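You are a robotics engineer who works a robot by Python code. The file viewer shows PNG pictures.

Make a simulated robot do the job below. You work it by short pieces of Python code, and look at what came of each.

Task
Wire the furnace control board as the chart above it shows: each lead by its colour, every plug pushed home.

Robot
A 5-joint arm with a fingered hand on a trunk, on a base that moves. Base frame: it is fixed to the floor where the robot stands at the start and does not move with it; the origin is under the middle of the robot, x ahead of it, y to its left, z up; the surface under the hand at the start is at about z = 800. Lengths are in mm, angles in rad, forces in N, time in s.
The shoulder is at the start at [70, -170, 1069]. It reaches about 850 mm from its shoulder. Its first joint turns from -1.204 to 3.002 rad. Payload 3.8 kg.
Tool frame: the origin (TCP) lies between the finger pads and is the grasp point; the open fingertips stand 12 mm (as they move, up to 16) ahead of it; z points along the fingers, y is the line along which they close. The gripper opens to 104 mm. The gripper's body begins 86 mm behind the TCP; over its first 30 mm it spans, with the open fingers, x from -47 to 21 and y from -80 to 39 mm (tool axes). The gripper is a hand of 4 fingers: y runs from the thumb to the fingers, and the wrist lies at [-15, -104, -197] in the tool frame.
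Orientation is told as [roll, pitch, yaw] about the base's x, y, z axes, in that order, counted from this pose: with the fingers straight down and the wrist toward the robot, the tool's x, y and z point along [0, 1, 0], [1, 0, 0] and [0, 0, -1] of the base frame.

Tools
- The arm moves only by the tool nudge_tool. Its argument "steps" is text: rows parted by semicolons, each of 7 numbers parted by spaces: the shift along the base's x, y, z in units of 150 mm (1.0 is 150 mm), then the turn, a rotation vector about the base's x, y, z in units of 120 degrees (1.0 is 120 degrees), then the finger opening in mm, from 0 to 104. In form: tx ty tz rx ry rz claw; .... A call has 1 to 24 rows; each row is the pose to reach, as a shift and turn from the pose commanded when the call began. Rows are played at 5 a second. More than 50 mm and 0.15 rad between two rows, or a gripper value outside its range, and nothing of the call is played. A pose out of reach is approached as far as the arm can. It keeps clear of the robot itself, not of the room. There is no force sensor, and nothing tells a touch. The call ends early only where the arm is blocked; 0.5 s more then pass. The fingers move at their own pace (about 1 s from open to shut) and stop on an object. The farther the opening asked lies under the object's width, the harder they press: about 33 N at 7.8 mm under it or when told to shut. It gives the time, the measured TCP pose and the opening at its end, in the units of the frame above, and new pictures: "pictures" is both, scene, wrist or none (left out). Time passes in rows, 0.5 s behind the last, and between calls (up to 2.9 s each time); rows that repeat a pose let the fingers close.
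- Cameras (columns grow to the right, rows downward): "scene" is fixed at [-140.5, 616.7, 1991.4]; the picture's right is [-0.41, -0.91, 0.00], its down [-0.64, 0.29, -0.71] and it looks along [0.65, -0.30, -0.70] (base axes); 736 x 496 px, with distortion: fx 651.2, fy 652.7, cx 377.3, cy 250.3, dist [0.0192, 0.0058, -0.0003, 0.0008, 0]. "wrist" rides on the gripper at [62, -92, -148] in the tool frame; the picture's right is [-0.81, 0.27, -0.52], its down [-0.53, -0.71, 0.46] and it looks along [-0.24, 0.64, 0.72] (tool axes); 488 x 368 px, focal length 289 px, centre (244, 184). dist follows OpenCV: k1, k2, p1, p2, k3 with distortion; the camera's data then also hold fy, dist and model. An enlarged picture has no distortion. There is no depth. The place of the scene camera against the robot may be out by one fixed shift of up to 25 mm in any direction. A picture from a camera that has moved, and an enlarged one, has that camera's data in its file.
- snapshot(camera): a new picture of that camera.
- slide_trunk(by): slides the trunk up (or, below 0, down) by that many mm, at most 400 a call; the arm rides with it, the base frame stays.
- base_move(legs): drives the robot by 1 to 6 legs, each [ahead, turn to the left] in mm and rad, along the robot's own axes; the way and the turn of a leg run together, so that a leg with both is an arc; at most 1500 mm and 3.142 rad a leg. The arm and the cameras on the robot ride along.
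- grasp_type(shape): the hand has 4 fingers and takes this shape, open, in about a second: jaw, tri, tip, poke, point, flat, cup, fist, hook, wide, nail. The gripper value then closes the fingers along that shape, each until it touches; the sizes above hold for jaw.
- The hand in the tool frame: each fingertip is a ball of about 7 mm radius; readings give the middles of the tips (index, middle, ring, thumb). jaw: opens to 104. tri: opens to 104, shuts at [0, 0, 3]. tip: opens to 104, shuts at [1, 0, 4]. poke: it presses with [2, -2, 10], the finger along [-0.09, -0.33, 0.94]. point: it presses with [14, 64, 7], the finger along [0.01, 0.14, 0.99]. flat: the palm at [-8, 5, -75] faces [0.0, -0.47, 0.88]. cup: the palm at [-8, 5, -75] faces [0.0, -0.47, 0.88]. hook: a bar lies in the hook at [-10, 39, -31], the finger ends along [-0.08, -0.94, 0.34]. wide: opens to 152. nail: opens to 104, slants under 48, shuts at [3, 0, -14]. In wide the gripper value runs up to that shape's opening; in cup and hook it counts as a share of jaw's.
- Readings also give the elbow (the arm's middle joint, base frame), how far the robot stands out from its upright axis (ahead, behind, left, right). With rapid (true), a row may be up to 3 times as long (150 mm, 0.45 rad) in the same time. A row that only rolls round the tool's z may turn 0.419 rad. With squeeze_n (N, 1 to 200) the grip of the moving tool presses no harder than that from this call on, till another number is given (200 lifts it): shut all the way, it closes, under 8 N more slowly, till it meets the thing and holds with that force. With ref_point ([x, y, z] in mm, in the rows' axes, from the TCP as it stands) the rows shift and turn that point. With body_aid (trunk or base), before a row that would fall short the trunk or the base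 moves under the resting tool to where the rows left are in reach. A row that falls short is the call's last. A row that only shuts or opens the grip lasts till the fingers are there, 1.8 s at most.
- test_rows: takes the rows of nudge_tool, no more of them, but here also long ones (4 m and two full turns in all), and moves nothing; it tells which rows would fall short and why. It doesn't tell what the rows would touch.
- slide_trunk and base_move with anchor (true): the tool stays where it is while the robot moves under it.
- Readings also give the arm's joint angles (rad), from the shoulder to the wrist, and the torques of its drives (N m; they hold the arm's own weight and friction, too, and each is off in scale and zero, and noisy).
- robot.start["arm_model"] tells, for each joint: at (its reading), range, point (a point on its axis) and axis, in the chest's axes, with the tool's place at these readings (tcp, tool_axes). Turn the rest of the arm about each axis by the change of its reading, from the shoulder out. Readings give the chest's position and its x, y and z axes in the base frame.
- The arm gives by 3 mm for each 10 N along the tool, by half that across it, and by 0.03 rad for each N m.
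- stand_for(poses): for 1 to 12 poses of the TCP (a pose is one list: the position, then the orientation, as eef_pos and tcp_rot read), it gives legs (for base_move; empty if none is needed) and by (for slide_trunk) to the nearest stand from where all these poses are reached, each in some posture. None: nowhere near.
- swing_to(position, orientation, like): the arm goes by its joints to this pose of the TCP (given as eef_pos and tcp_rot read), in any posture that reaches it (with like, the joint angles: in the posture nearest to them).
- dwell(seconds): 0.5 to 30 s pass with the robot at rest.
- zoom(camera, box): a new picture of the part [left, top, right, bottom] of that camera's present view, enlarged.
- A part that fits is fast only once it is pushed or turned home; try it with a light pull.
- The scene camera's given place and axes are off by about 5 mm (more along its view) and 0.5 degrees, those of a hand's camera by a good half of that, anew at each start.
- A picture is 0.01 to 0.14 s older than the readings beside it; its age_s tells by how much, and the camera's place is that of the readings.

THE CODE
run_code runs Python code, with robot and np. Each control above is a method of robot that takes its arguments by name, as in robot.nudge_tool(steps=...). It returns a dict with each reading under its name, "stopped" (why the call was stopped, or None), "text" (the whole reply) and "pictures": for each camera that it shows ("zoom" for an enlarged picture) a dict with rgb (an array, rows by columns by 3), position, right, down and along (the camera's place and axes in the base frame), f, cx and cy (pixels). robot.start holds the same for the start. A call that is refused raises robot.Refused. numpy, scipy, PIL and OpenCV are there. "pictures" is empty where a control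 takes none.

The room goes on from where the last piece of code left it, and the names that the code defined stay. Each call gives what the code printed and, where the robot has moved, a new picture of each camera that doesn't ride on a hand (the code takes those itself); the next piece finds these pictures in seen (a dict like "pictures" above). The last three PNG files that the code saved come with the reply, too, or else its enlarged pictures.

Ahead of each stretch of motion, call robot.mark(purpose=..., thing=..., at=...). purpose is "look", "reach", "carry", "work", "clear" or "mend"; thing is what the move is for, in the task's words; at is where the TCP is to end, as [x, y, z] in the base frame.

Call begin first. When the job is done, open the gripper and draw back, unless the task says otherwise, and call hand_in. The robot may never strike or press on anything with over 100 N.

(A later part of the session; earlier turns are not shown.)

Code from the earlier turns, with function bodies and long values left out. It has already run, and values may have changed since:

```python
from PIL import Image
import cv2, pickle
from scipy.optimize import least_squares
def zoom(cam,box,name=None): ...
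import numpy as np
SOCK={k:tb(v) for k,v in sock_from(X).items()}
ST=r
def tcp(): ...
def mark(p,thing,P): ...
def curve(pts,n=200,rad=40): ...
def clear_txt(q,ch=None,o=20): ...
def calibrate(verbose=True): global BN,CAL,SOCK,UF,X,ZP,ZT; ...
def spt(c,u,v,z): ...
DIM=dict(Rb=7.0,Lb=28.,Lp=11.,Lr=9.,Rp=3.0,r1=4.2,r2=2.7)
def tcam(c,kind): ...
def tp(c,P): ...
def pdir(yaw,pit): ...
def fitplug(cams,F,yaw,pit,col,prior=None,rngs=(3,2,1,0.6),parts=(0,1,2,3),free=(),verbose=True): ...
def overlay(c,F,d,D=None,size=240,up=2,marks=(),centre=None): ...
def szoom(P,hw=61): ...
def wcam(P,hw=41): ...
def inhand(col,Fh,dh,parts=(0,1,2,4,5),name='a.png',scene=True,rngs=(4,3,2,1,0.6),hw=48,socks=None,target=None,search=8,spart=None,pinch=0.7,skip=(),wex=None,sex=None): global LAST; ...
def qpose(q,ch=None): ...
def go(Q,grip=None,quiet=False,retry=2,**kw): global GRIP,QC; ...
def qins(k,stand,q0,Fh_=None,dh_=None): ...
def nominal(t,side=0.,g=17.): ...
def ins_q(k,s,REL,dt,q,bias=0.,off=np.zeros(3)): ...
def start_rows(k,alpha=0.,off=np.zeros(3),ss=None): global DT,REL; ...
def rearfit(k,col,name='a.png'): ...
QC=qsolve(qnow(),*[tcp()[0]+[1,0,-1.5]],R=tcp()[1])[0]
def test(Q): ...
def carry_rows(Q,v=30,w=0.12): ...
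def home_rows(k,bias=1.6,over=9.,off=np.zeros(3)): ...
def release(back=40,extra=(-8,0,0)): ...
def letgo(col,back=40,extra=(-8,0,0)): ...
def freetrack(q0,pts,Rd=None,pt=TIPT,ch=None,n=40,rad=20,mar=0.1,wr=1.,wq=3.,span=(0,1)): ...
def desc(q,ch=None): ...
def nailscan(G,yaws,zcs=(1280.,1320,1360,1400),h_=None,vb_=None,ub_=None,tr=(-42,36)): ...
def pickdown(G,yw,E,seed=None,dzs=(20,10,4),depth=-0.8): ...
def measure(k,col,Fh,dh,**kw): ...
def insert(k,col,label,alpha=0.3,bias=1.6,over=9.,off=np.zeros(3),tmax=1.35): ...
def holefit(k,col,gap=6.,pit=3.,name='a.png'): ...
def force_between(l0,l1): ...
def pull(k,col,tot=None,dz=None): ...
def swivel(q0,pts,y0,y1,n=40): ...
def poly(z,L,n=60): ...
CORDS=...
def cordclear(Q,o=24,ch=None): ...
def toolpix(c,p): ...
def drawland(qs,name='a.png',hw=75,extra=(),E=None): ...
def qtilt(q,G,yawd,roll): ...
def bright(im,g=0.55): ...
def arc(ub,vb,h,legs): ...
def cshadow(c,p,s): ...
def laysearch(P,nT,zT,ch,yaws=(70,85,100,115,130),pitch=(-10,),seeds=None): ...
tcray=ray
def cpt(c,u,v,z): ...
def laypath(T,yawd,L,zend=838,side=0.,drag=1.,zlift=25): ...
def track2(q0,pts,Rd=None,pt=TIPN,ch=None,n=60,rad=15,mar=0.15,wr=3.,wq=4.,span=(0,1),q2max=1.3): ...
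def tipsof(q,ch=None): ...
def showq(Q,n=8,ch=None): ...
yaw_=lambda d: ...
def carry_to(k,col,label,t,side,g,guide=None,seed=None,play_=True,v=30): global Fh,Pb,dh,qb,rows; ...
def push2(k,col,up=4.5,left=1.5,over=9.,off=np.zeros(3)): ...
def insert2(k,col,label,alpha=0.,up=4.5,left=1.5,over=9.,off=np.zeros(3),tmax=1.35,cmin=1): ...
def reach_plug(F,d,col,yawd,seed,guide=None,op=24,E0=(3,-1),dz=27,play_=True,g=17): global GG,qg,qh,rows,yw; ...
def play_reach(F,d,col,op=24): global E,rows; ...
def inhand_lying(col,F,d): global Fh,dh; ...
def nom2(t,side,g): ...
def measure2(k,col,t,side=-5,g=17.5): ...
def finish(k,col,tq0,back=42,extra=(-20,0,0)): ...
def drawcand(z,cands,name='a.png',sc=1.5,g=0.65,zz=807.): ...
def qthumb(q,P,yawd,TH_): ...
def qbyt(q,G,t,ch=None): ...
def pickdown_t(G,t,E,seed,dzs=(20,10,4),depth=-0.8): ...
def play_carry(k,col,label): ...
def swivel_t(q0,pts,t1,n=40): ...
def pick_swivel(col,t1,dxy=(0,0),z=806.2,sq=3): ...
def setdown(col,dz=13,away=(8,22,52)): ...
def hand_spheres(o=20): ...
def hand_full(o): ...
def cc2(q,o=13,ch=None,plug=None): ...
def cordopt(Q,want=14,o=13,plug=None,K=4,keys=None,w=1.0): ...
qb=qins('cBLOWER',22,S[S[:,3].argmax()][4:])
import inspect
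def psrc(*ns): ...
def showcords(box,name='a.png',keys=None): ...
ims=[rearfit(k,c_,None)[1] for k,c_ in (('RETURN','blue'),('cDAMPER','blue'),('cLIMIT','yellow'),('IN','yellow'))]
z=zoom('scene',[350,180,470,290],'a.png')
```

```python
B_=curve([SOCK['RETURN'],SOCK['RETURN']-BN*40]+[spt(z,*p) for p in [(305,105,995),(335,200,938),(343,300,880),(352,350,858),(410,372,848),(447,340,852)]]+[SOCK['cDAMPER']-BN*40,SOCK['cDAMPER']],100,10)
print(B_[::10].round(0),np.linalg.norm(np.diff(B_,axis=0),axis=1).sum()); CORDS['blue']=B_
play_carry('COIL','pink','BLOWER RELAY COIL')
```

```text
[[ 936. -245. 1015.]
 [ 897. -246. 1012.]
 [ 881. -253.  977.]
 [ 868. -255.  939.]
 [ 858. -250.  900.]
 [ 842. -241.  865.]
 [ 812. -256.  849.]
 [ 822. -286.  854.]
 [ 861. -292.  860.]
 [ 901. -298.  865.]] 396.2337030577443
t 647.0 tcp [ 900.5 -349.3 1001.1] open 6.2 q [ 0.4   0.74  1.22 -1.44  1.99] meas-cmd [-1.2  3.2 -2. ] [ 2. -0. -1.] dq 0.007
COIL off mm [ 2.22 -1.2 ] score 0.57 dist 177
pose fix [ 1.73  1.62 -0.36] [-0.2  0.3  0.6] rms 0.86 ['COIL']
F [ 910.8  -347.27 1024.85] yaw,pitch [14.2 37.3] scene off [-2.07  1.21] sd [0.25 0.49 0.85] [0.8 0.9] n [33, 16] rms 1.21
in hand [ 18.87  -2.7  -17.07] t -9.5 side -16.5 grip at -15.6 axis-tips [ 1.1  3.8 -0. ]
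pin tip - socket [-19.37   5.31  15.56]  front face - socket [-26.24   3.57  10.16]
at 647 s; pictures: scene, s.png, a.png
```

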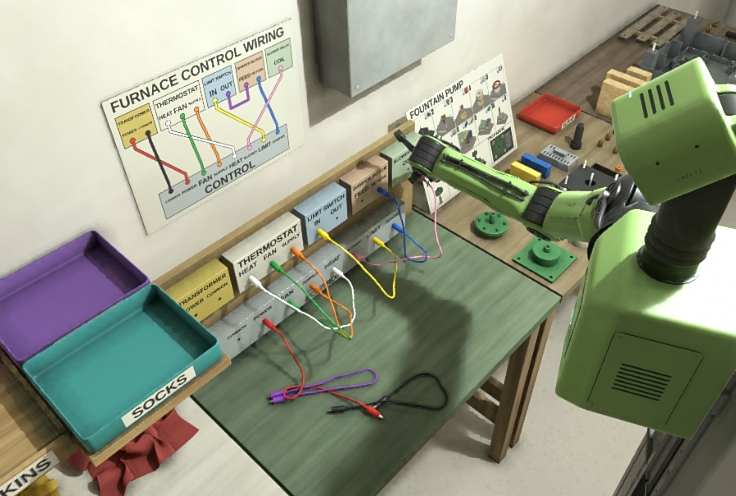

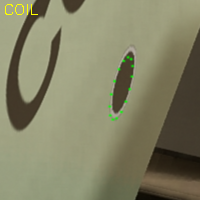

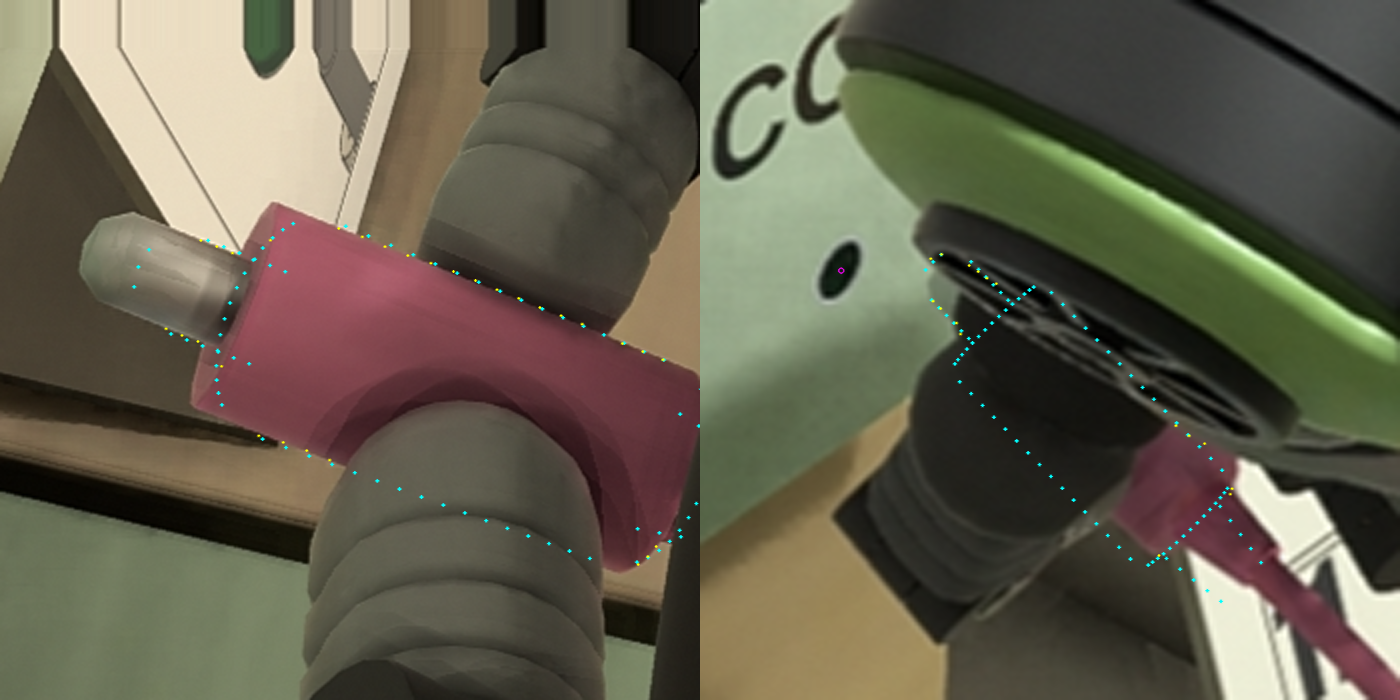

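```python
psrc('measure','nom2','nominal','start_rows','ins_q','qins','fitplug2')
for t_ in (14,8):
    measure2('COIL','pink',t_,side=-7,g=17.7); Image.open('a.png').save('t%d.png'%t_)
z=zoom('scene',[340,150,490,310],'c.png')
```

```text
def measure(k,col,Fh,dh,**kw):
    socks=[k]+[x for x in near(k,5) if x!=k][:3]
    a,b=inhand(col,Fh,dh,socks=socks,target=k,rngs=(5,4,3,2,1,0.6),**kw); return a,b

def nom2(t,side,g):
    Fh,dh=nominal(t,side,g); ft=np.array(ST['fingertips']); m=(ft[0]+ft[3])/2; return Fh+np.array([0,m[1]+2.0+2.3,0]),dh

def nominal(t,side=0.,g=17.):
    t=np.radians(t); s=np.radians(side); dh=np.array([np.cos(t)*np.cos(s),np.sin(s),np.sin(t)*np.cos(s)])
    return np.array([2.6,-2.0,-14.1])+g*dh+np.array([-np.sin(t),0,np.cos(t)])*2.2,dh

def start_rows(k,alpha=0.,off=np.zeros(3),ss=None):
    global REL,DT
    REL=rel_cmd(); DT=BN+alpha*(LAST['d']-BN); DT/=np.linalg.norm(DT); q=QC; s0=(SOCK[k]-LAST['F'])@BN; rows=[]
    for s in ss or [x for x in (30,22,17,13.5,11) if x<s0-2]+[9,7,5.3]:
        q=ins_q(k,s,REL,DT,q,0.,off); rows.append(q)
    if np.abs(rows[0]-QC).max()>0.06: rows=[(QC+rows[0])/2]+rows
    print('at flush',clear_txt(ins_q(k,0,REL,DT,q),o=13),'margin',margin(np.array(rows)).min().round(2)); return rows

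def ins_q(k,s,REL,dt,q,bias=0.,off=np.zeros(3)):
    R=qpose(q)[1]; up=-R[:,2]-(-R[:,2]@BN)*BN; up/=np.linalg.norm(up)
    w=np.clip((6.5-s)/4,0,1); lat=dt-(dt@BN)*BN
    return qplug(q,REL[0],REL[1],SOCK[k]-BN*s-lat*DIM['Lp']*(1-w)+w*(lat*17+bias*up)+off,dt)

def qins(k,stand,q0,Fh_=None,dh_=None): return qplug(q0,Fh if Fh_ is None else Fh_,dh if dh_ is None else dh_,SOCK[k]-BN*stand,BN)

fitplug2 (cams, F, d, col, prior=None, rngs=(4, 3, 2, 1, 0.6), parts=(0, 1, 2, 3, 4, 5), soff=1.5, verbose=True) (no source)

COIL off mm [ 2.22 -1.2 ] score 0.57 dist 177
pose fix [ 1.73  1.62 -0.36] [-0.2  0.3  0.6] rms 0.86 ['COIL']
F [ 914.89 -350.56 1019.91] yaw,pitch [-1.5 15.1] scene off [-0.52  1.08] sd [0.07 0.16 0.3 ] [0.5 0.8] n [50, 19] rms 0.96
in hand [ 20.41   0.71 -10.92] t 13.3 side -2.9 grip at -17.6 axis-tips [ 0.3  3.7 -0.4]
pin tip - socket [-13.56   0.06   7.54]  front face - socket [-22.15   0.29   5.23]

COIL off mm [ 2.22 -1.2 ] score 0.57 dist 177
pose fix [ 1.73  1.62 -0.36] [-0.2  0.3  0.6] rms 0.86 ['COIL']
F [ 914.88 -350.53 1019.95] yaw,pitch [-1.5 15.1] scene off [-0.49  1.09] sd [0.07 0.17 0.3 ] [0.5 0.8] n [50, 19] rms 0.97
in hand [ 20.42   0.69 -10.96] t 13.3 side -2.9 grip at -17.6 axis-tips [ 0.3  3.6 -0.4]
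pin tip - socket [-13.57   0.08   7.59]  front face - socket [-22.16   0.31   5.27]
at 647 s; pictures: a.png, t8.png, c.png
```

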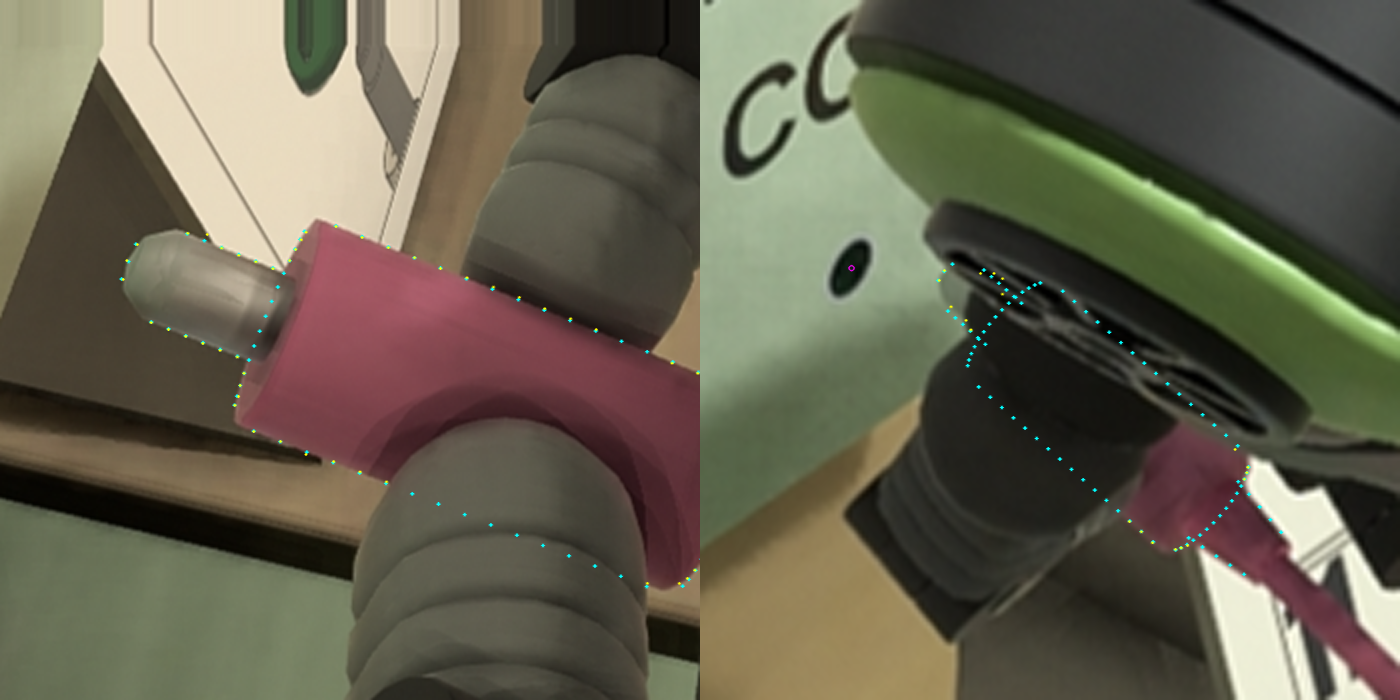

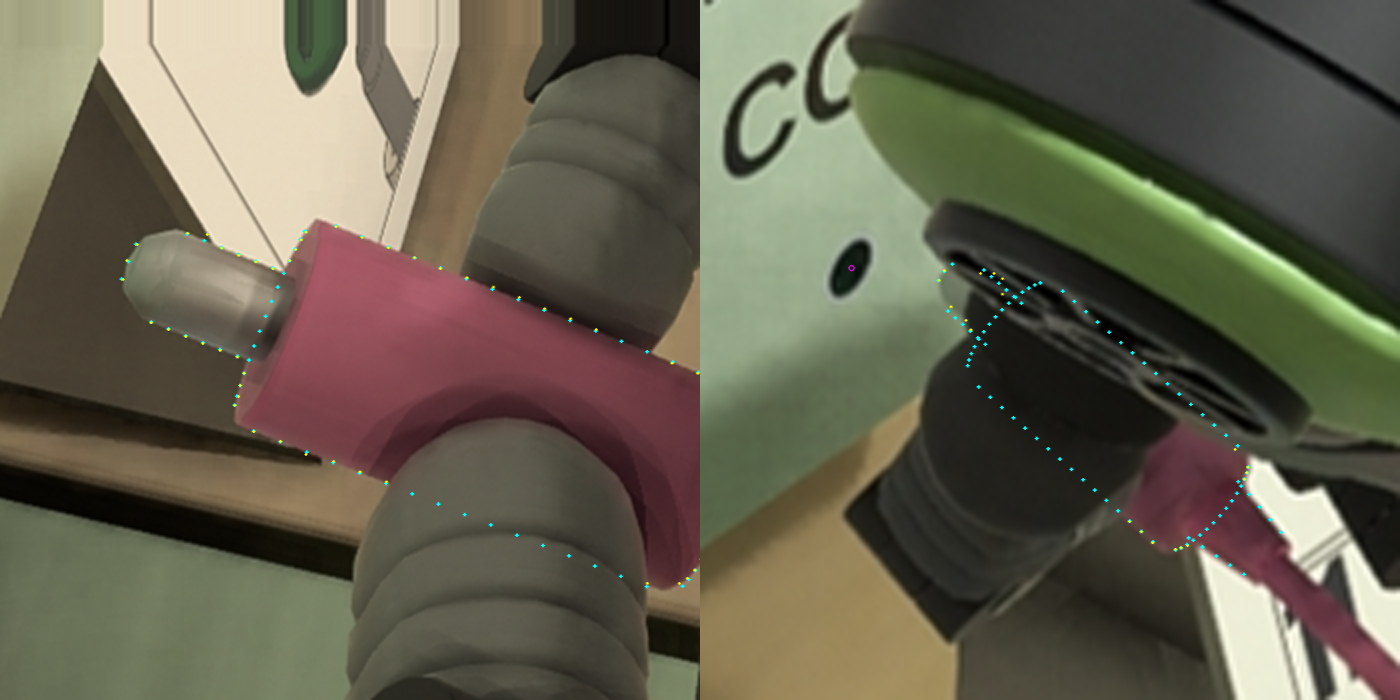

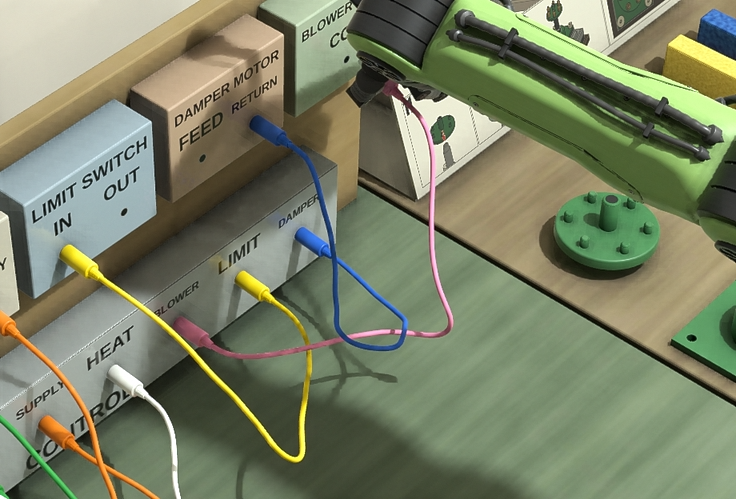

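```python
for al in (0,0.2,0.4,0.6):
    rows=start_rows('COIL',al,ss=[17,13.5,11,8.8,6.5,4.6]); qf=ins_q('COIL',0,REL,DT,rows[-1]); print(al,desc(qf),cordclear(qf,13),clear_txt(ins_q('COIL',-3,REL,DT,rows[-1]),o=13))
print(len(rows)); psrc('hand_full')
print(hand_full(13).round(0)[:30] if len(hand_full(13))<60 else len(hand_full(13)))
```

```text
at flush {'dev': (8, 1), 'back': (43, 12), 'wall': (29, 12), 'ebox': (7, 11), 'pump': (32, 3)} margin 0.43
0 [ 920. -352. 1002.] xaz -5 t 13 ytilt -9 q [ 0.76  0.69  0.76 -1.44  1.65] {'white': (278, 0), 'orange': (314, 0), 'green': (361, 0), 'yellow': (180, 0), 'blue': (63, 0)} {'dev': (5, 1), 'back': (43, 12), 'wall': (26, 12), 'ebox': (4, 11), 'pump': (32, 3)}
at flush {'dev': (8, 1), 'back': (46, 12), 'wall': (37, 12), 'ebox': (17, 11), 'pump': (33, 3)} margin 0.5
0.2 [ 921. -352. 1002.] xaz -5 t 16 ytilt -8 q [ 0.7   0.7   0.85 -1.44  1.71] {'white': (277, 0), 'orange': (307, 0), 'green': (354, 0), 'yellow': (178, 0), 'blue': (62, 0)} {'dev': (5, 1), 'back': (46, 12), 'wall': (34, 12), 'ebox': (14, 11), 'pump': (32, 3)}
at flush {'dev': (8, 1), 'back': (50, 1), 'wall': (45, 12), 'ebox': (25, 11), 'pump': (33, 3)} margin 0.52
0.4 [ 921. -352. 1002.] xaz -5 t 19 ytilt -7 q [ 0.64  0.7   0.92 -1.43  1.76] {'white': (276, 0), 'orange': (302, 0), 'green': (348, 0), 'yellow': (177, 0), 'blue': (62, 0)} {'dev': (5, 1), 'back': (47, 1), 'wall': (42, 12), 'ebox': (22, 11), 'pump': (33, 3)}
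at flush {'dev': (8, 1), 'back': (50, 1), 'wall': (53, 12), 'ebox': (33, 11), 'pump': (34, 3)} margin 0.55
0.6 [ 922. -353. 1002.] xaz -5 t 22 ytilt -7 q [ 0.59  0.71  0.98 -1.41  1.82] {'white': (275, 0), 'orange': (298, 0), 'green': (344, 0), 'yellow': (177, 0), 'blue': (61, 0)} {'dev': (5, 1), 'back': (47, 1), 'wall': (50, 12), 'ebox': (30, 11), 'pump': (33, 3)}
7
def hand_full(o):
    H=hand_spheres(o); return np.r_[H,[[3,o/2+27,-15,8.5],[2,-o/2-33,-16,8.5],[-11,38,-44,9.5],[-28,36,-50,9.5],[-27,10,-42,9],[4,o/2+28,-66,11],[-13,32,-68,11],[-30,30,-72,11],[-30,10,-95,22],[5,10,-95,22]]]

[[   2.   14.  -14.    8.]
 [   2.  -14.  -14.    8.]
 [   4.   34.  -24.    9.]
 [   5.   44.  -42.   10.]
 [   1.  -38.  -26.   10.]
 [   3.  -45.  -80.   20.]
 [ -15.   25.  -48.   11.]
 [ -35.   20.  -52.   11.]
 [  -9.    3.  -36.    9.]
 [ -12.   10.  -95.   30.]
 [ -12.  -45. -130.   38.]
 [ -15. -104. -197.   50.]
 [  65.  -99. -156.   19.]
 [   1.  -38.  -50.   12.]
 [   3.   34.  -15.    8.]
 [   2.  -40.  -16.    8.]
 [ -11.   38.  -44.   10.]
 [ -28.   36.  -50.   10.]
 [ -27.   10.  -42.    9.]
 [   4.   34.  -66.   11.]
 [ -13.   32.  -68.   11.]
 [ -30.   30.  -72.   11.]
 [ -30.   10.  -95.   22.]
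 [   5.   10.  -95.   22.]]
at 647 s; pictures: none, as the robot has not moved
```

```python
rows=start_rows('COIL',0.25,ss=[20,17,14.5,13]); r0=rows[0]
rows=[QC+(rows[1]-QC)*x for x in (0.3,0.65)]+rows[1:]
print(test([QC]+rows))
mark('work','push pink plug home in BLOWER RELAY COIL',qpose(rows[-1])[0]+BN*13)
go([QC]+rows,0,squeeze_n=15)
measure2('COIL','pink',13.3,side=-3,g=17.6)
```

```text
at flush {'dev': (8, 1), 'back': (47, 12), 'wall': (39, 12), 'ebox': (19, 11), 'pump': (33, 3)} margin 0.5
([], 'every row is in reach')
t 648.9 tcp [ 907.1 -353.1 1000.7] open 6.1 q [ 0.6   0.71  0.99 -1.49  1.76] meas-cmd [-0.7 -0.5  0.6] [-2. -1. -2.] dq 0.012
COIL off mm [ 2.1  -1.31] score 0.33 dist 169
pose fix [ 1.46  1.7  -0.76] [-0.2  0.4  0.4] rms 0.85 ['COIL']
F [ 925.15 -353.88 1013.39] yaw,pitch [-3.1 -0.3] scene off [0.1  0.71] sd [0.09 0.29 0.58] [0.5 0.9] n [47, 21] rms 1.02
in hand [19.88  0.34 -8.15] t 17.1 side 0.5 grip at -18.0 axis-tips [-0.4  2.2  1.2]
pin tip - socket [-3.   -3.52 -1.35]  front face - socket [-11.89  -3.03  -1.3 ]
at 649 s; pictures: scene, s.png, a.png
```

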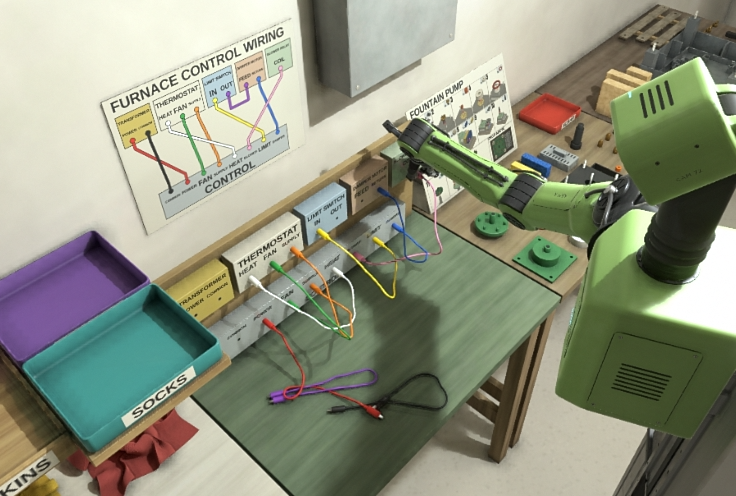

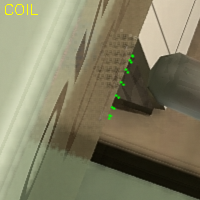

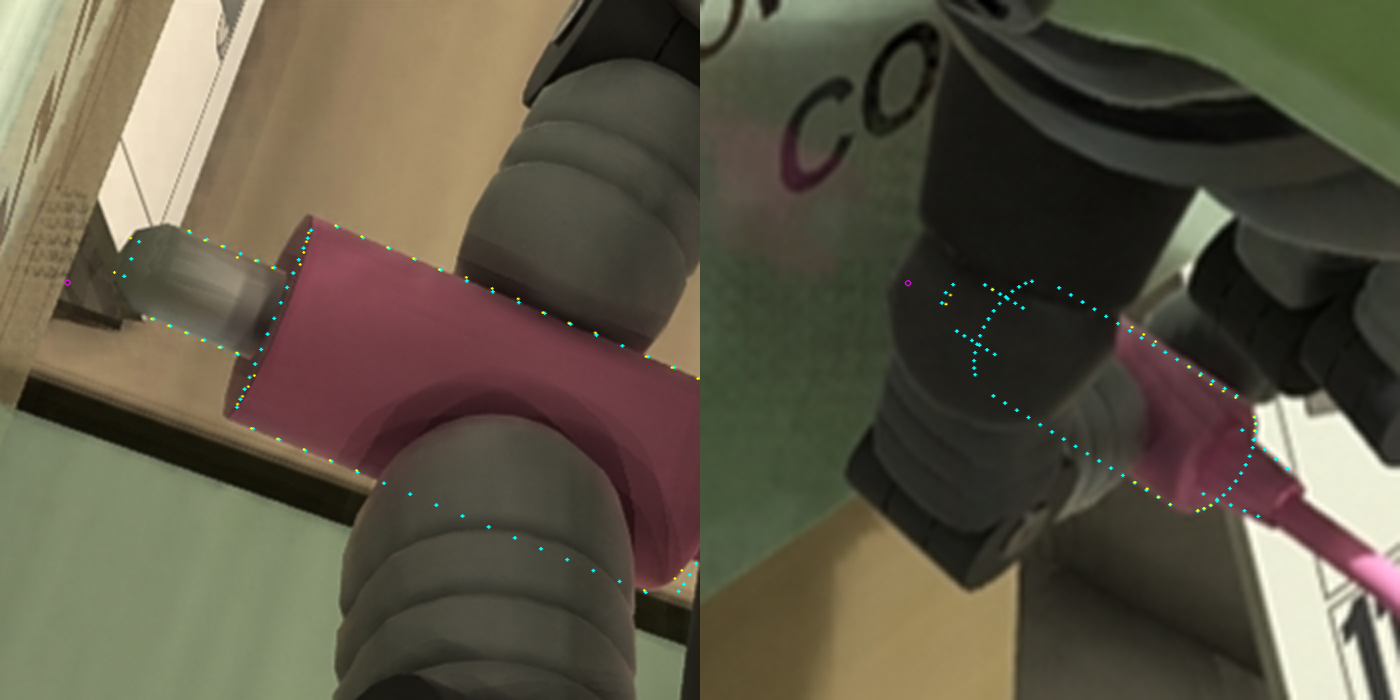

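```python
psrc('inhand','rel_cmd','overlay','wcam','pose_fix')
Fh0=np.array([20.42,0.69,-10.96]); dh0=nominal(13.3,-2.9)[1]
P_,R_=tcp(); F0=P_+R_@Fh0; d0=R_@dh0
c=wcam(F0-9*d0,48)
F1,d1,_=fitplug([c],F0,np.arctan2(d0[1],d0[0]),np.arcsin(d0[2]),'pink',lambda F,d:np.r_[(F-F0)/1.0,(d-d0)/0.05],rngs=(1.5,1,0.6),verbose=True)
print(R_.T@(F1-P_),R_.T@d1,dh0)
Image.fromarray(np.hstack([overlay(c,F0,d0,size=350,centre=F0-9*d0),overlay(c,F1,d1,size=350,centre=F0-9*d0)])).save('a.png')
print(LAST['P']-P_)
```

```text
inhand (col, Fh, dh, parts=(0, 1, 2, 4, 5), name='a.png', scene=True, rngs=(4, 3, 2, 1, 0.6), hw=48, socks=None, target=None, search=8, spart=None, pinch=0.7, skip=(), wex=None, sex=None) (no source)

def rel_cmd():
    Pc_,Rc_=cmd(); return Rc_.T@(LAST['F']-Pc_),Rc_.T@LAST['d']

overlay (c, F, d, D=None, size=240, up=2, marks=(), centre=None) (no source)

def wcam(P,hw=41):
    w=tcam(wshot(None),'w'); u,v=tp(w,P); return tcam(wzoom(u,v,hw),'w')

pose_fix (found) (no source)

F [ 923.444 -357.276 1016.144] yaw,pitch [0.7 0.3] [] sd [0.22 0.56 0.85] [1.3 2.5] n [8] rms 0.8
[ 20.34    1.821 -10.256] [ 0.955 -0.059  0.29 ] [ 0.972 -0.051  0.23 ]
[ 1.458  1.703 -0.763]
at 649 s; pictures: a.png
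```

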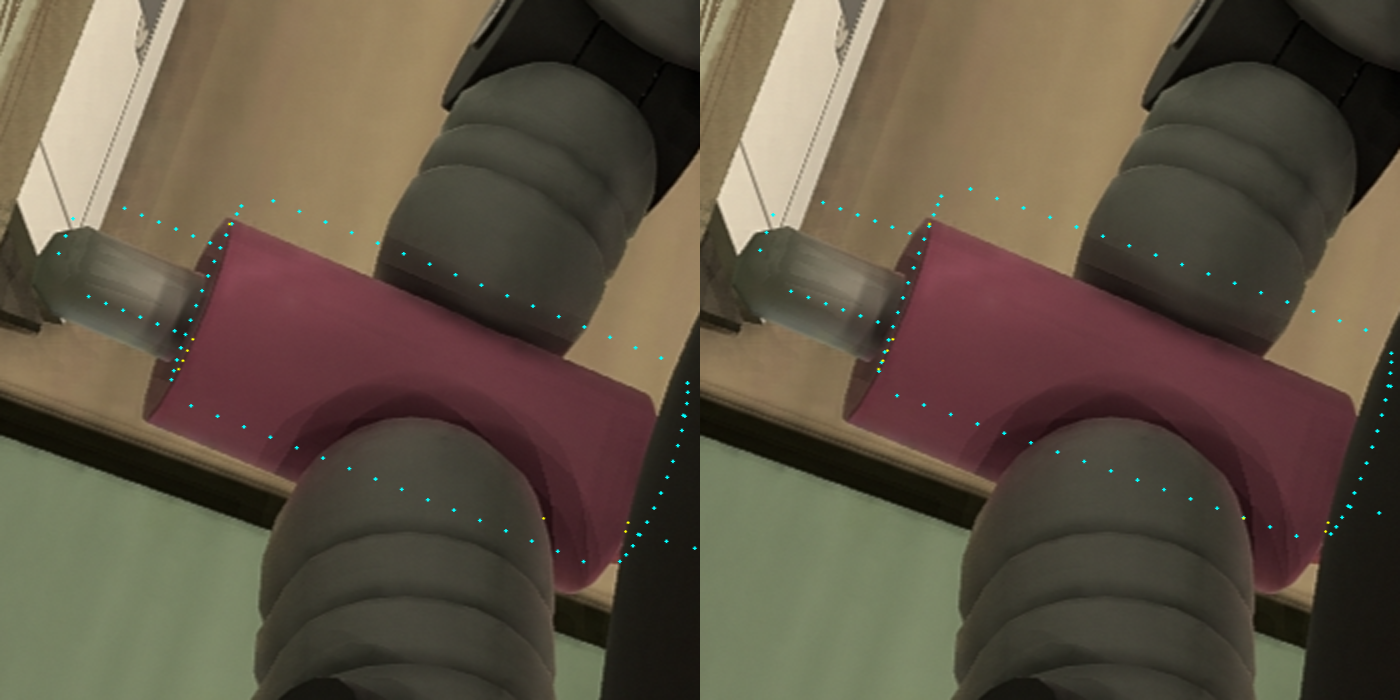

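```python
P_,R_=LAST['P'],LAST['R']; F0=P_+R_@Fh0; d0=R_@dh0
c=LAST['c']; cs=LAST['cs']
print(F0-SOCK['COIL'],d0, LAST['F']-SOCK['COIL'],LAST['d'])
Image.fromarray(np.hstack([overlay(c,F0,d0,size=350,centre=F0-9*d0),overlay(cs,F0,d0,size=175,up=4,centre=F0-20*d0)])).save('a.png')
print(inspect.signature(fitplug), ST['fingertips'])
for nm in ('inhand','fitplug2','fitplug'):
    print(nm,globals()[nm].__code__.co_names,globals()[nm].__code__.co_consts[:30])
```

```text
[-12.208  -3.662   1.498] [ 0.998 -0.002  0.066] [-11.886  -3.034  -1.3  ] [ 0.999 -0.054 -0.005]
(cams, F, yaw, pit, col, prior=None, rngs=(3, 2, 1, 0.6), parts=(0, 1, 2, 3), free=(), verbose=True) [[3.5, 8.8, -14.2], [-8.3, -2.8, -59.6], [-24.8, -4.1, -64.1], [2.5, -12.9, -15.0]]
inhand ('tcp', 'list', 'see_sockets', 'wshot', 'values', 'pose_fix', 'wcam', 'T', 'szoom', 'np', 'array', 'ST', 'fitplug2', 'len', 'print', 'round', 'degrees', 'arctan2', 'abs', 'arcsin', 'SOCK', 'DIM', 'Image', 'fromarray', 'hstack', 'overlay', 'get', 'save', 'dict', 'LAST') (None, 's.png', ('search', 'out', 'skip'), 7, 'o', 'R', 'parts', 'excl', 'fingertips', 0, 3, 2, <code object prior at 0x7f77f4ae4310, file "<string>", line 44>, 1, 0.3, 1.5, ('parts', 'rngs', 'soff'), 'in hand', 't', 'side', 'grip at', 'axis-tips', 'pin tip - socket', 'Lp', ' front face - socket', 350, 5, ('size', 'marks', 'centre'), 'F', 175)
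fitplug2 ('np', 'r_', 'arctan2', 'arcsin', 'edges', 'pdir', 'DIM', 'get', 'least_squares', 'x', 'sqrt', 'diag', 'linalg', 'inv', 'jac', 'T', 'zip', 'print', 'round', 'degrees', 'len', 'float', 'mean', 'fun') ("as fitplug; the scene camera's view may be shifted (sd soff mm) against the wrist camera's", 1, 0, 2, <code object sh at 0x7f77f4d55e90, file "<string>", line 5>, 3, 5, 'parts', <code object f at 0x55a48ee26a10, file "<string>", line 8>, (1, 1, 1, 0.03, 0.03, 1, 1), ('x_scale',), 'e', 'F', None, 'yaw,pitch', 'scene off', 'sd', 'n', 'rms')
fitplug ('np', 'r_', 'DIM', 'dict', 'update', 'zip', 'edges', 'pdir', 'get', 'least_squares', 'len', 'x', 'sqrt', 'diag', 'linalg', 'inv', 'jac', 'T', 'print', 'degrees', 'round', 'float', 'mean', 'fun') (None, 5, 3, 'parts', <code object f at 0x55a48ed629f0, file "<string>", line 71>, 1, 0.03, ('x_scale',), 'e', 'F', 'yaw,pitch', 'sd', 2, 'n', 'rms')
at 649 s; pictures: a.png
```

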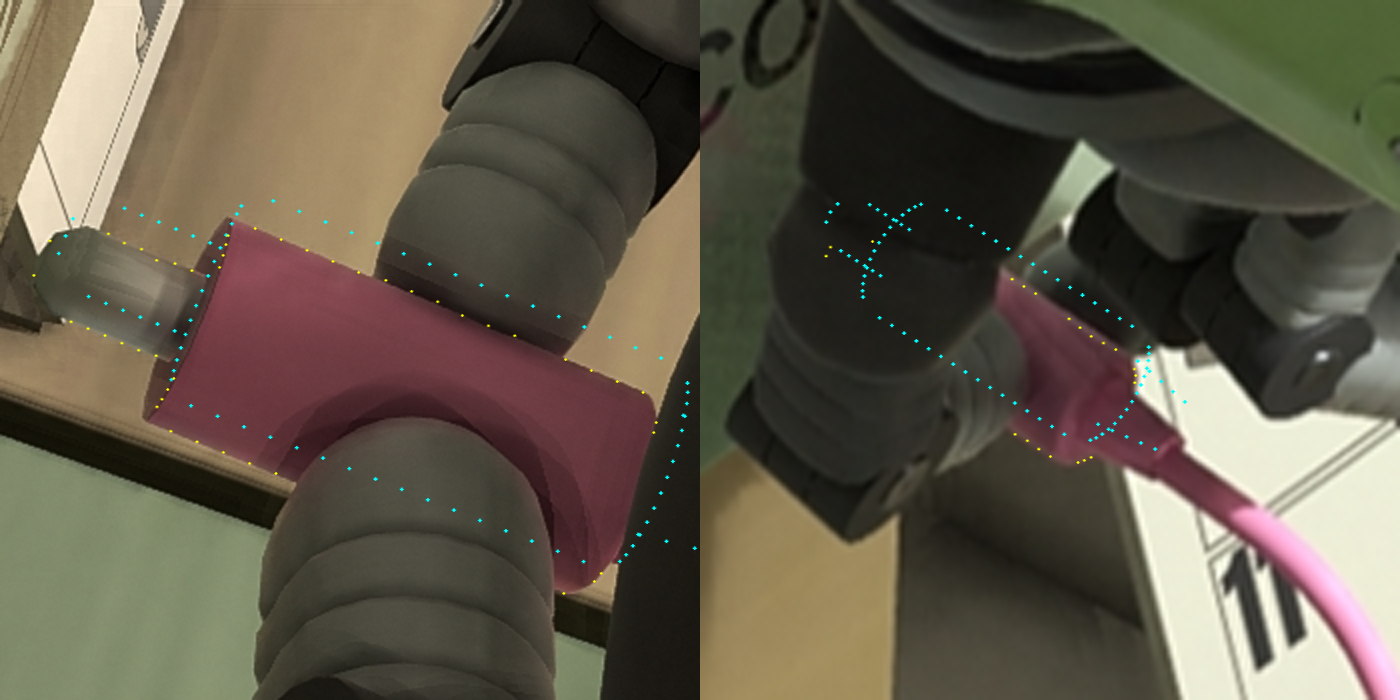

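```python
KEEP=dict(LAST)
for dy,dz in ((-1.5,1.6),(-2.6,0.5),(-0.3,2.8)):
    inhand('pink',Fh0+[0.3,dy,dz],nominal(12.5,-1.5)[1],socks=['COIL'],target='COIL',rngs=(1.2,0.9,0.6,0.6),name='t%d.png'%(dz*10)); print()
```

```text
COIL off mm [ 2.1  -1.31] score 0.33 dist 169
pose fix [ 1.46  1.7  -0.76] [-0.2  0.4  0.4] rms 0.85 ['COIL']
F [ 925.79 -353.97 1013.2 ] yaw,pitch [-3.8 -1.9] scene off [0.68 1.24] sd [0.07 0.17 0.35] [0.4 0.6] n [44, 21] rms 0.89
in hand [20.44  0.42 -7.8 ] t 18.6 side 1.3 grip at -18.8 axis-tips [-0.3  2.   0.8]
pin tip - socket [-2.37 -3.72 -1.78]  front face - socket [-11.25  -3.13  -1.48]

COIL off mm [ 2.1  -1.31] score 0.33 dist 169
pose fix [ 1.46  1.7  -0.76] [-0.2  0.4  0.4] rms 0.85 ['COIL']
F [ 925.2  -353.56 1014.04] yaw,pitch [-3.2 -0.2] scene off [0.3  0.96] sd [0.09 0.31 0.61] [0.5 0.9] n [44, 19] rms 0.88
in hand [20.08 -0.05 -8.73] t 17.0 side 0.6 grip at -18.1 axis-tips [-0.2  1.8  0.6]
pin tip - socket [-2.95 -3.21 -0.69]  front face - socket [-11.84  -2.71  -0.65]

COIL off mm [ 2.1  -1.31] score 0.33 dist 169
pose fix [ 1.46  1.7  -0.76] [-0.2  0.4  0.4] rms 0.85 ['COIL']
F [ 925.76 -352.87 1015.4 ] yaw,pitch [1.2 7.9] scene off [0.38 0.37] sd [0.09 0.27 0.52] [0.7 1.2] n [40, 20] rms 0.87
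in hand [20.96 -0.9  -9.81] t 9.3 side -4.7 grip at -18.3 axis-tips [-0.1  2.6  1.8]
pin tip - socket [-2.47 -1.84  1.95]  front face - socket [-11.28  -2.03   0.72]
at 649 s; pictures: t5.png, s.png, t28.png
```

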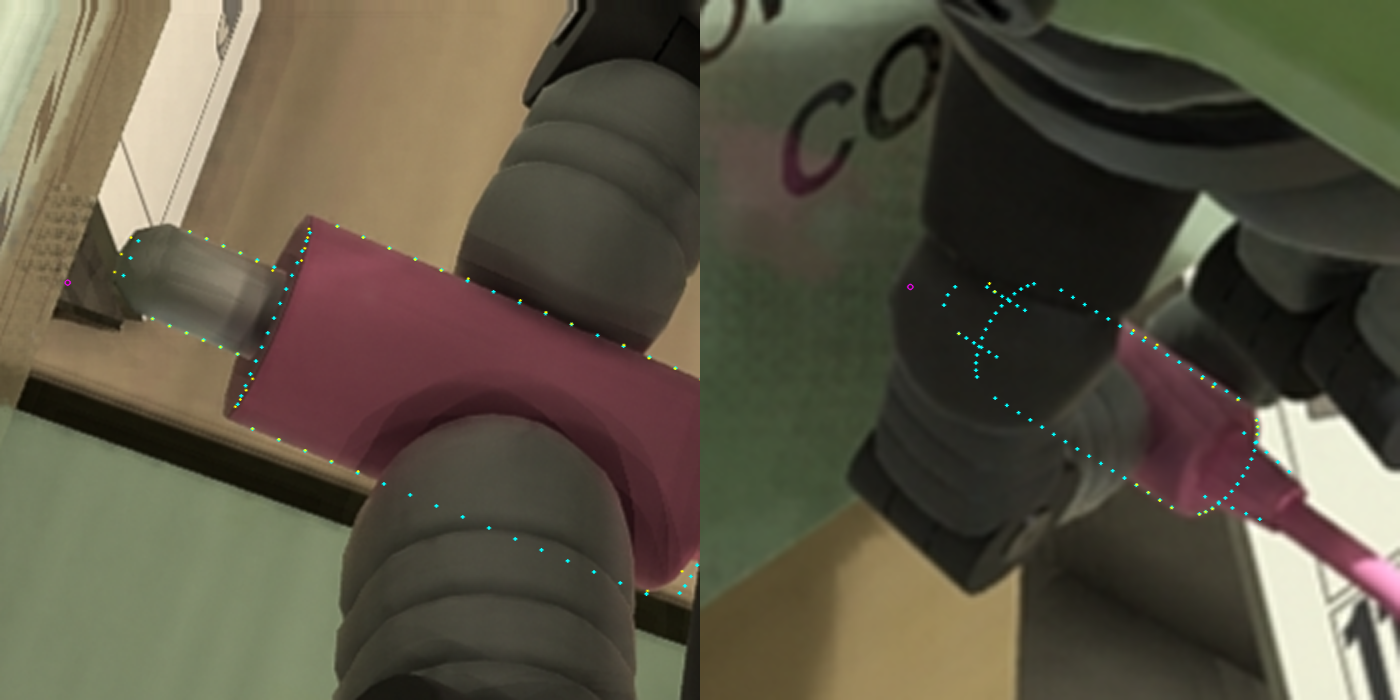

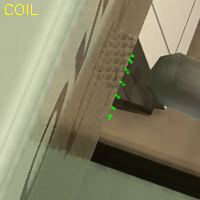

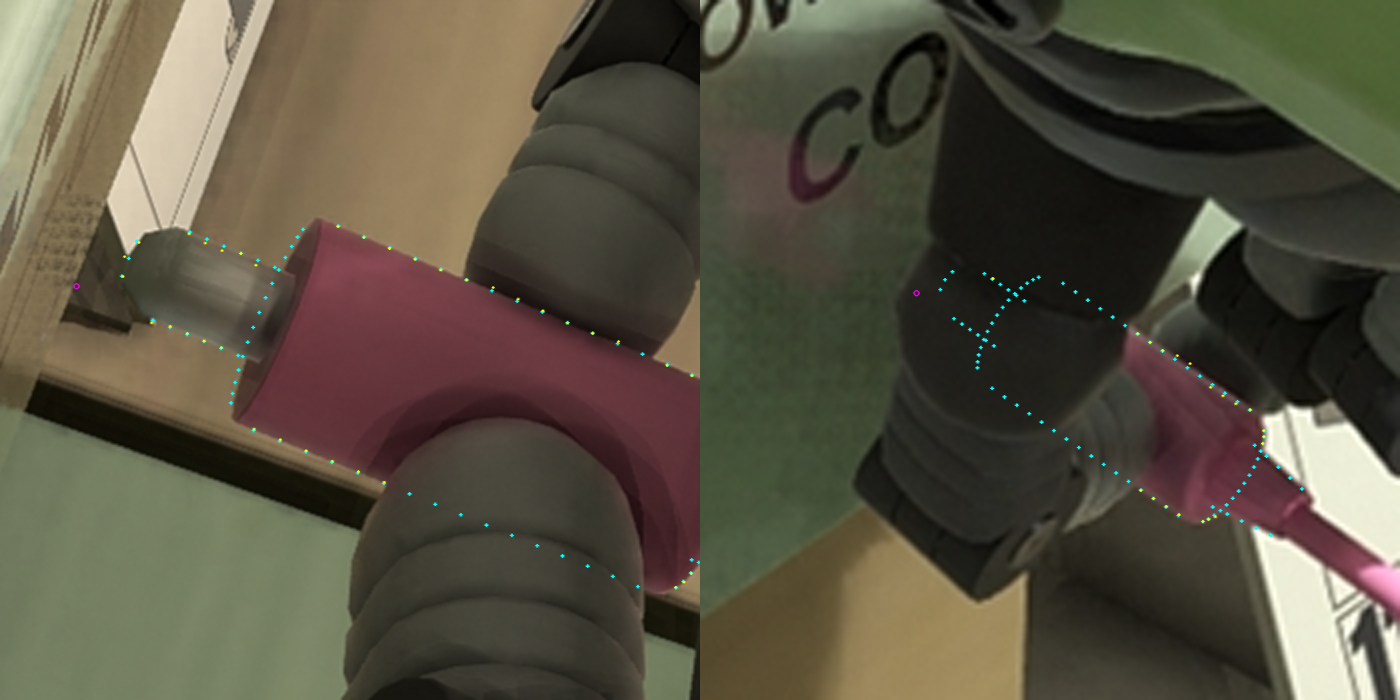

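```python
print(DIM)
P_,R_=LAST['P'],LAST['R']; Fm=LAST['F']-9*LAST['d']
cw=wcam(Fm,46); cs=szoom(Fm-12*LAST['d'],61)
print(cw['rgb'].shape,cs['rgb'].shape,cw.keys())
def crop_up(c,P,hw,up,gam=0.7):
    x,y=tp(c,P); x0,y0=int(x-hw),int(y-hw*0.7); im=c['rgb'][max(y0,0):y0+int(1.4*hw),max(x0,0):x0+2*hw]
    im=(255*(im/255.)**gam).astype(np.uint8); return cv2.resize(im,None,fx=up,fy=up,interpolation=cv2.INTER_CUBIC),(max(x0,0),max(y0,0),up)
A,ta=crop_up(cw,Fm,190,3); B,tb_=crop_up(cs,Fm-14*LAST['d'],62,9)
Image.fromarray(A).save('a.png'); Image.fromarray(B).save('b.png'); print(ta,tb_)
```

```text
{'Rb': 6.4, 'Lb': 28, 'Lp': 8.9, 'Lr': 9.0, 'Rp': 2.75, 'r1': 3.9, 'r2': 2.65}
(368, 488, 3) (499, 736, 3) dict_keys(['o', 'R', 'f', 'cx', 'cy', 'rgb', 'kind'])
(55, 48, 3) (307, 206, 9)
at 649 s; pictures: a.png, b.png
```

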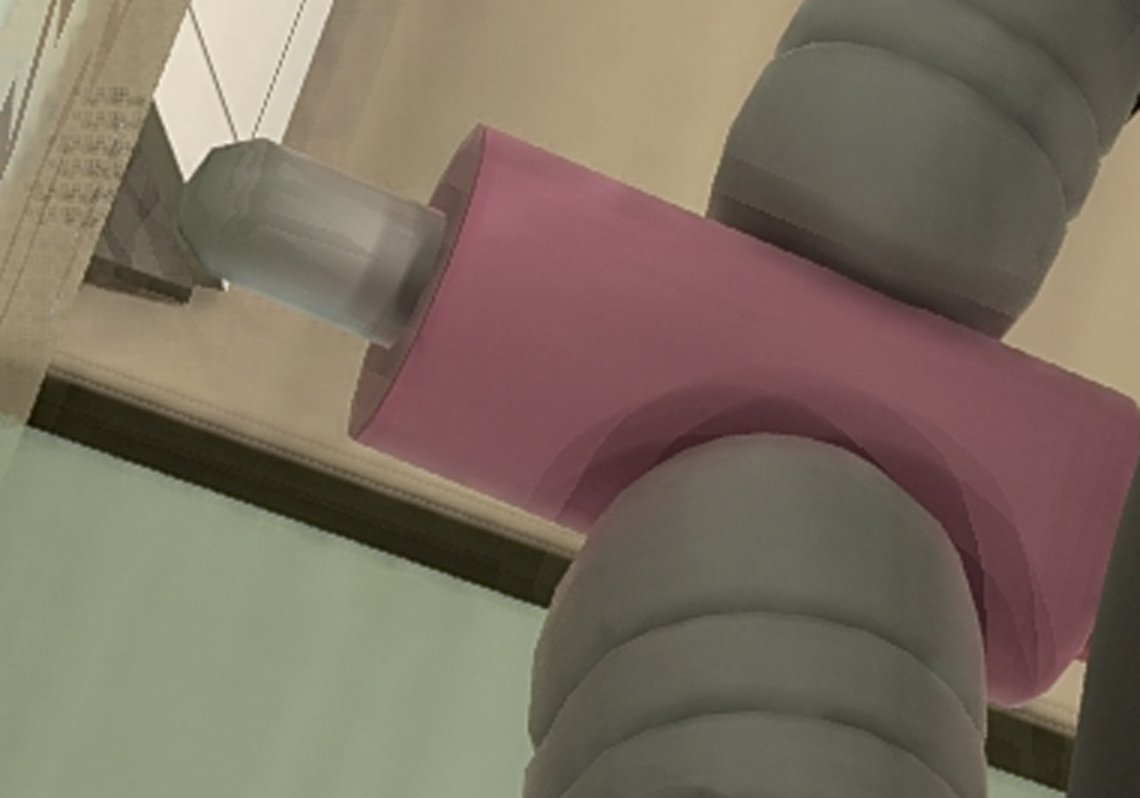

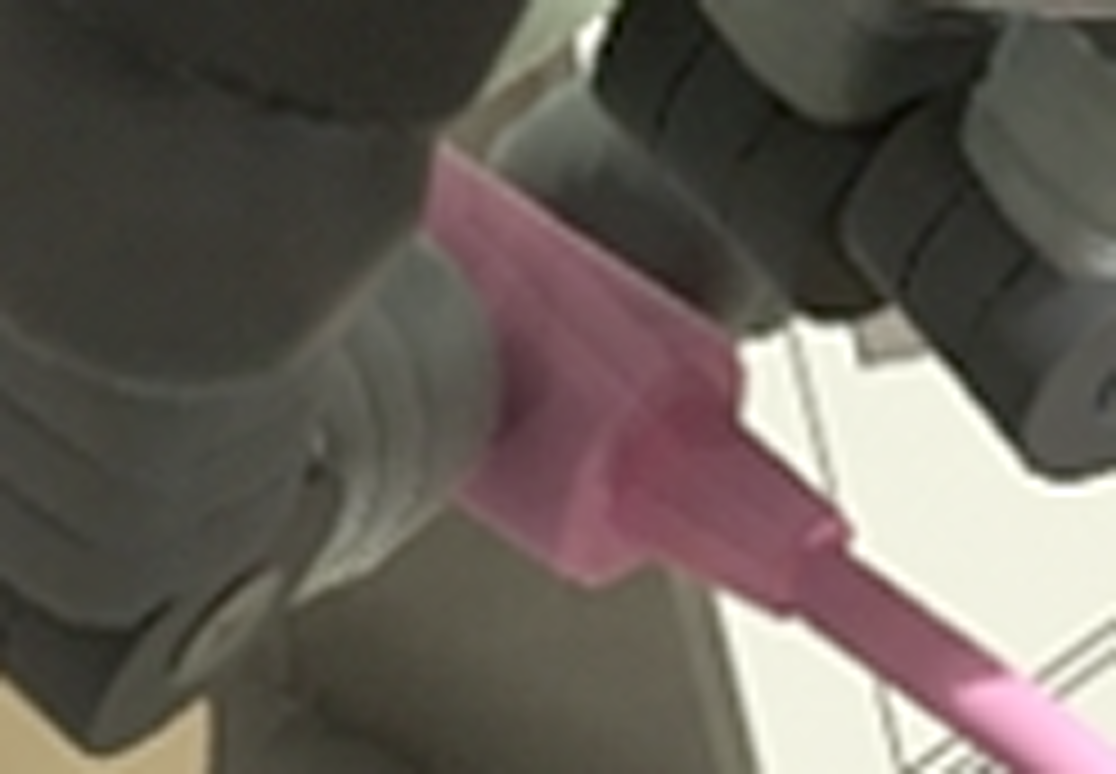

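```python
def manfit(c,tr,near_,far_,sil,pin,F0,d0,prior=None):
    un=lambda L:[(tr[0]+(x+0.5)/tr[2]-0.5,tr[1]+(y+0.5)/tr[2]-0.5) for x,y in L]
    R=lambda L:[tcray(c,*p) for p in un(L)]
    rn,rf,rs,rp=R(near_),R(far_),R(sil),R(pin); th=np.linspace(0,2*np.pi,721)
    def f(x):
        F=x[:3]; d=pdir(x[3],x[4]); e1=np.cross(d,[0,0,1.]); e1/=np.linalg.norm(e1); e2=np.cross(e1,d); o=c['o']
        v=o-F; v-=d*(v@d); v/=np.linalg.norm(v); w=np.cross(d,v); out=[]
        for rays,sg in ((rn,1),(rf,-1)):
            ph=np.linspace(-np.pi/2,np.pi/2,1201); C=F+x[5]*(sg*np.cos(ph)[:,None]*v+np.sin(ph)[:,None]*w)
            for o_,r in rays:
                r=r/np.linalg.norm(r); D=C-o_; D=D-np.outer(D@r,r); i=np.linalg.norm(D,axis=1).argmin(); tg=C[min(i+1,1200)]-C[max(i-1,0)]; n_=np.cross(tg,r); n_/=np.linalg.norm(n_); out.append(D[i]@n_)
        for rays,rad in ((rs,x[5]),(rp,x[6])):
            for o_,r in rays: n_=np.cross(r,d); n_/=np.linalg.norm(n_); out.append(abs((o_-F)@n_)-rad)
        return np.r_[np.array(out)/0.06,(x[5]-6.4)/0.04,(x[6]-2.75)/0.1,prior(F,d) if prior else []]
    r=least_squares(f,np.r_[F0,np.arctan2(d0[1],d0[0]),np.arcsin(d0[2]),6.4,2.75],x_scale=[1,1,1,.03,.03,.1,.1],diff_step=None); sd=np.sqrt(np.diag(np.linalg.inv(r.jac.T@r.jac)))
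    print('rms',np.sqrt(np.mean(r.fun**2)).round(2),'sd',sd[:3].round(2),np.degrees(sd[3:5]).round(1),'radii',r.x[5:].round(2)); return r.x[:3],pdir(r.x[3],r.x[4])
Pr,Rr=tcp(); ft=np.array(ST['fingertips']); mt=(ft[0]+ft[3])/2
def pr_(F,d):
    Fh_=Rr.T@(F-Pr); dh_=Rr.T@d; a=Fh_+dh_*((mt-Fh_)@dh_)-mt; return [(a[1]-2.3)/0.7]
for p_ in (None,pr_):
    F1,d1=manfit(cw,ta,[(472,195),(452,255),(425,320),(395,380)],[(455,155),(437,192),(368,352),(355,395)],[(500,132),(700,217),(1020,348),(1125,395),(370,446),(570,531),(1000,708)],[(280,143),(430,205),(235,283),(380,346)],LAST['F']-(P_-Pr),LAST['d'],p_)
    Fh_=Rr.T@(F1-Pr); dh_=Rr.T@d1; print('in hand',Fh_.round(2),'t %.1f side %.1f'%(np.degrees(np.arctan2(dh_[2],dh_[0])),np.degrees(np.arcsin(dh_[1]))),'axis-tips',(Fh_+dh_*((mt-Fh_)@dh_)-mt).round(1))
    F2=P_+R_@Fh_; d2=R_@dh_; print('pin-socket',(F2+8.9*d2-SOCK['COIL']).round(2),'yaw,pitch',np.degrees([np.arctan2(d2[1],d2[0]),np.arcsin(d2[2])]).round(1))
Image.fromarray(overlay(cs,F2,d2,size=130,up=6,centre=F2-22*d2)).save('a.png')
```

```text
rms 0.67 sd [0.04 0.55 1.09] [0.1 0.2] radii [6.4  2.75]
in hand [20.56 -0.67 -9.59] t 10.9 side -3.4 axis-tips [-0.2  2.4  1.6]
pin-socket [-2.76 -2.18  1.33] yaw,pitch [0.1 6.2]
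rms 0.65 sd [0.03 0.4  0.8 ] [0.1 0.2] radii [6.39 2.75]
in hand [20.59 -0.74 -9.69] t 10.9 side -3.4 axis-tips [-0.1  2.4  1.5]
pin-socket [-2.76 -2.13  1.45] yaw,pitch [0.1 6.2]
at 649 s; pictures: a.png
```

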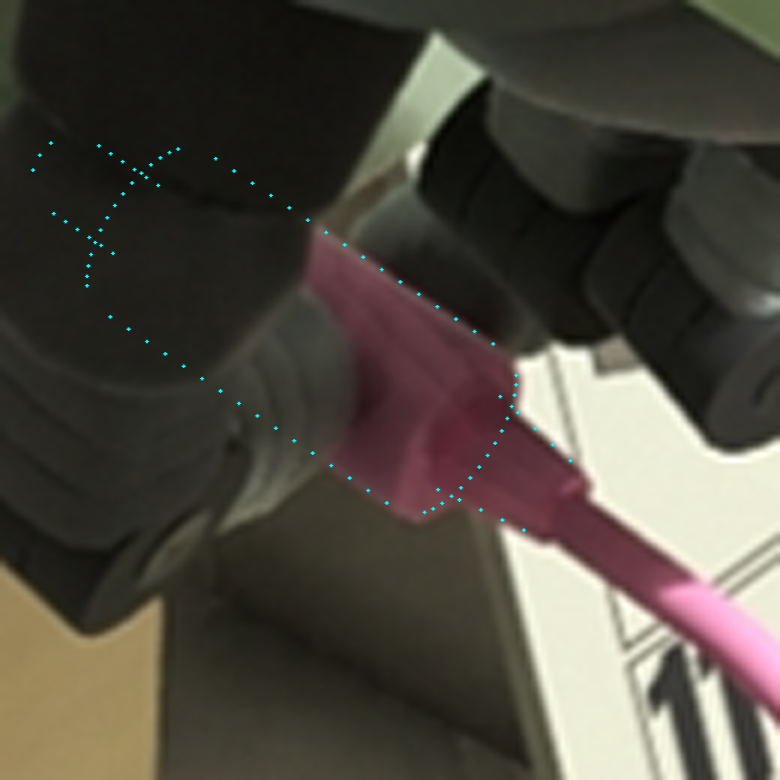

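```python
LAST['F'],LAST['d']=F2.copy(),d2.copy(); FIXP=P_-Pr; FH,DH=Fh_.copy(),dh_.copy(); FIXR=R_@Rr.T
rows=start_rows('COIL',0.75,ss=[11.2,10.4,9.8]); print(len(rows))
go(rows,0,squeeze_n=15)
def pinnow(k):
    P,R=tcp(); R=FIXR@R; F=P+FIXP+R@FH; d=R@DH; print('pin-socket',(F+8.9*d-SOCK[k]).round(2),'yaw,pitch',np.degrees([np.arctan2(d[1],d[0]),np.arcsin(d[2])]).round(1),'tq',ST['joint torques']); return F,d
F3,d3=pinnow('COIL')
```

```text
at flush {'dev': (9, 1), 'back': (46, 12), 'wall': (36, 12), 'ebox': (17, 11), 'pump': (35, 3)} margin 0.51
3
t 649.7 tcp [ 909.2 -349.5  998.7] open 6.1 q [ 0.63  0.7   0.94 -1.49  1.74] meas-cmd [ 0.   0.7 -0.7] [-3. -5. -1.] dq 0.013
pin-socket [-0.26  1.26 -1.18] yaw,pitch [0.2 4.9] tq [12.8, 11.56, -1.46, 4.74, -0.17, 0.17, -0.05]
at 650 s; pictures: scene
```

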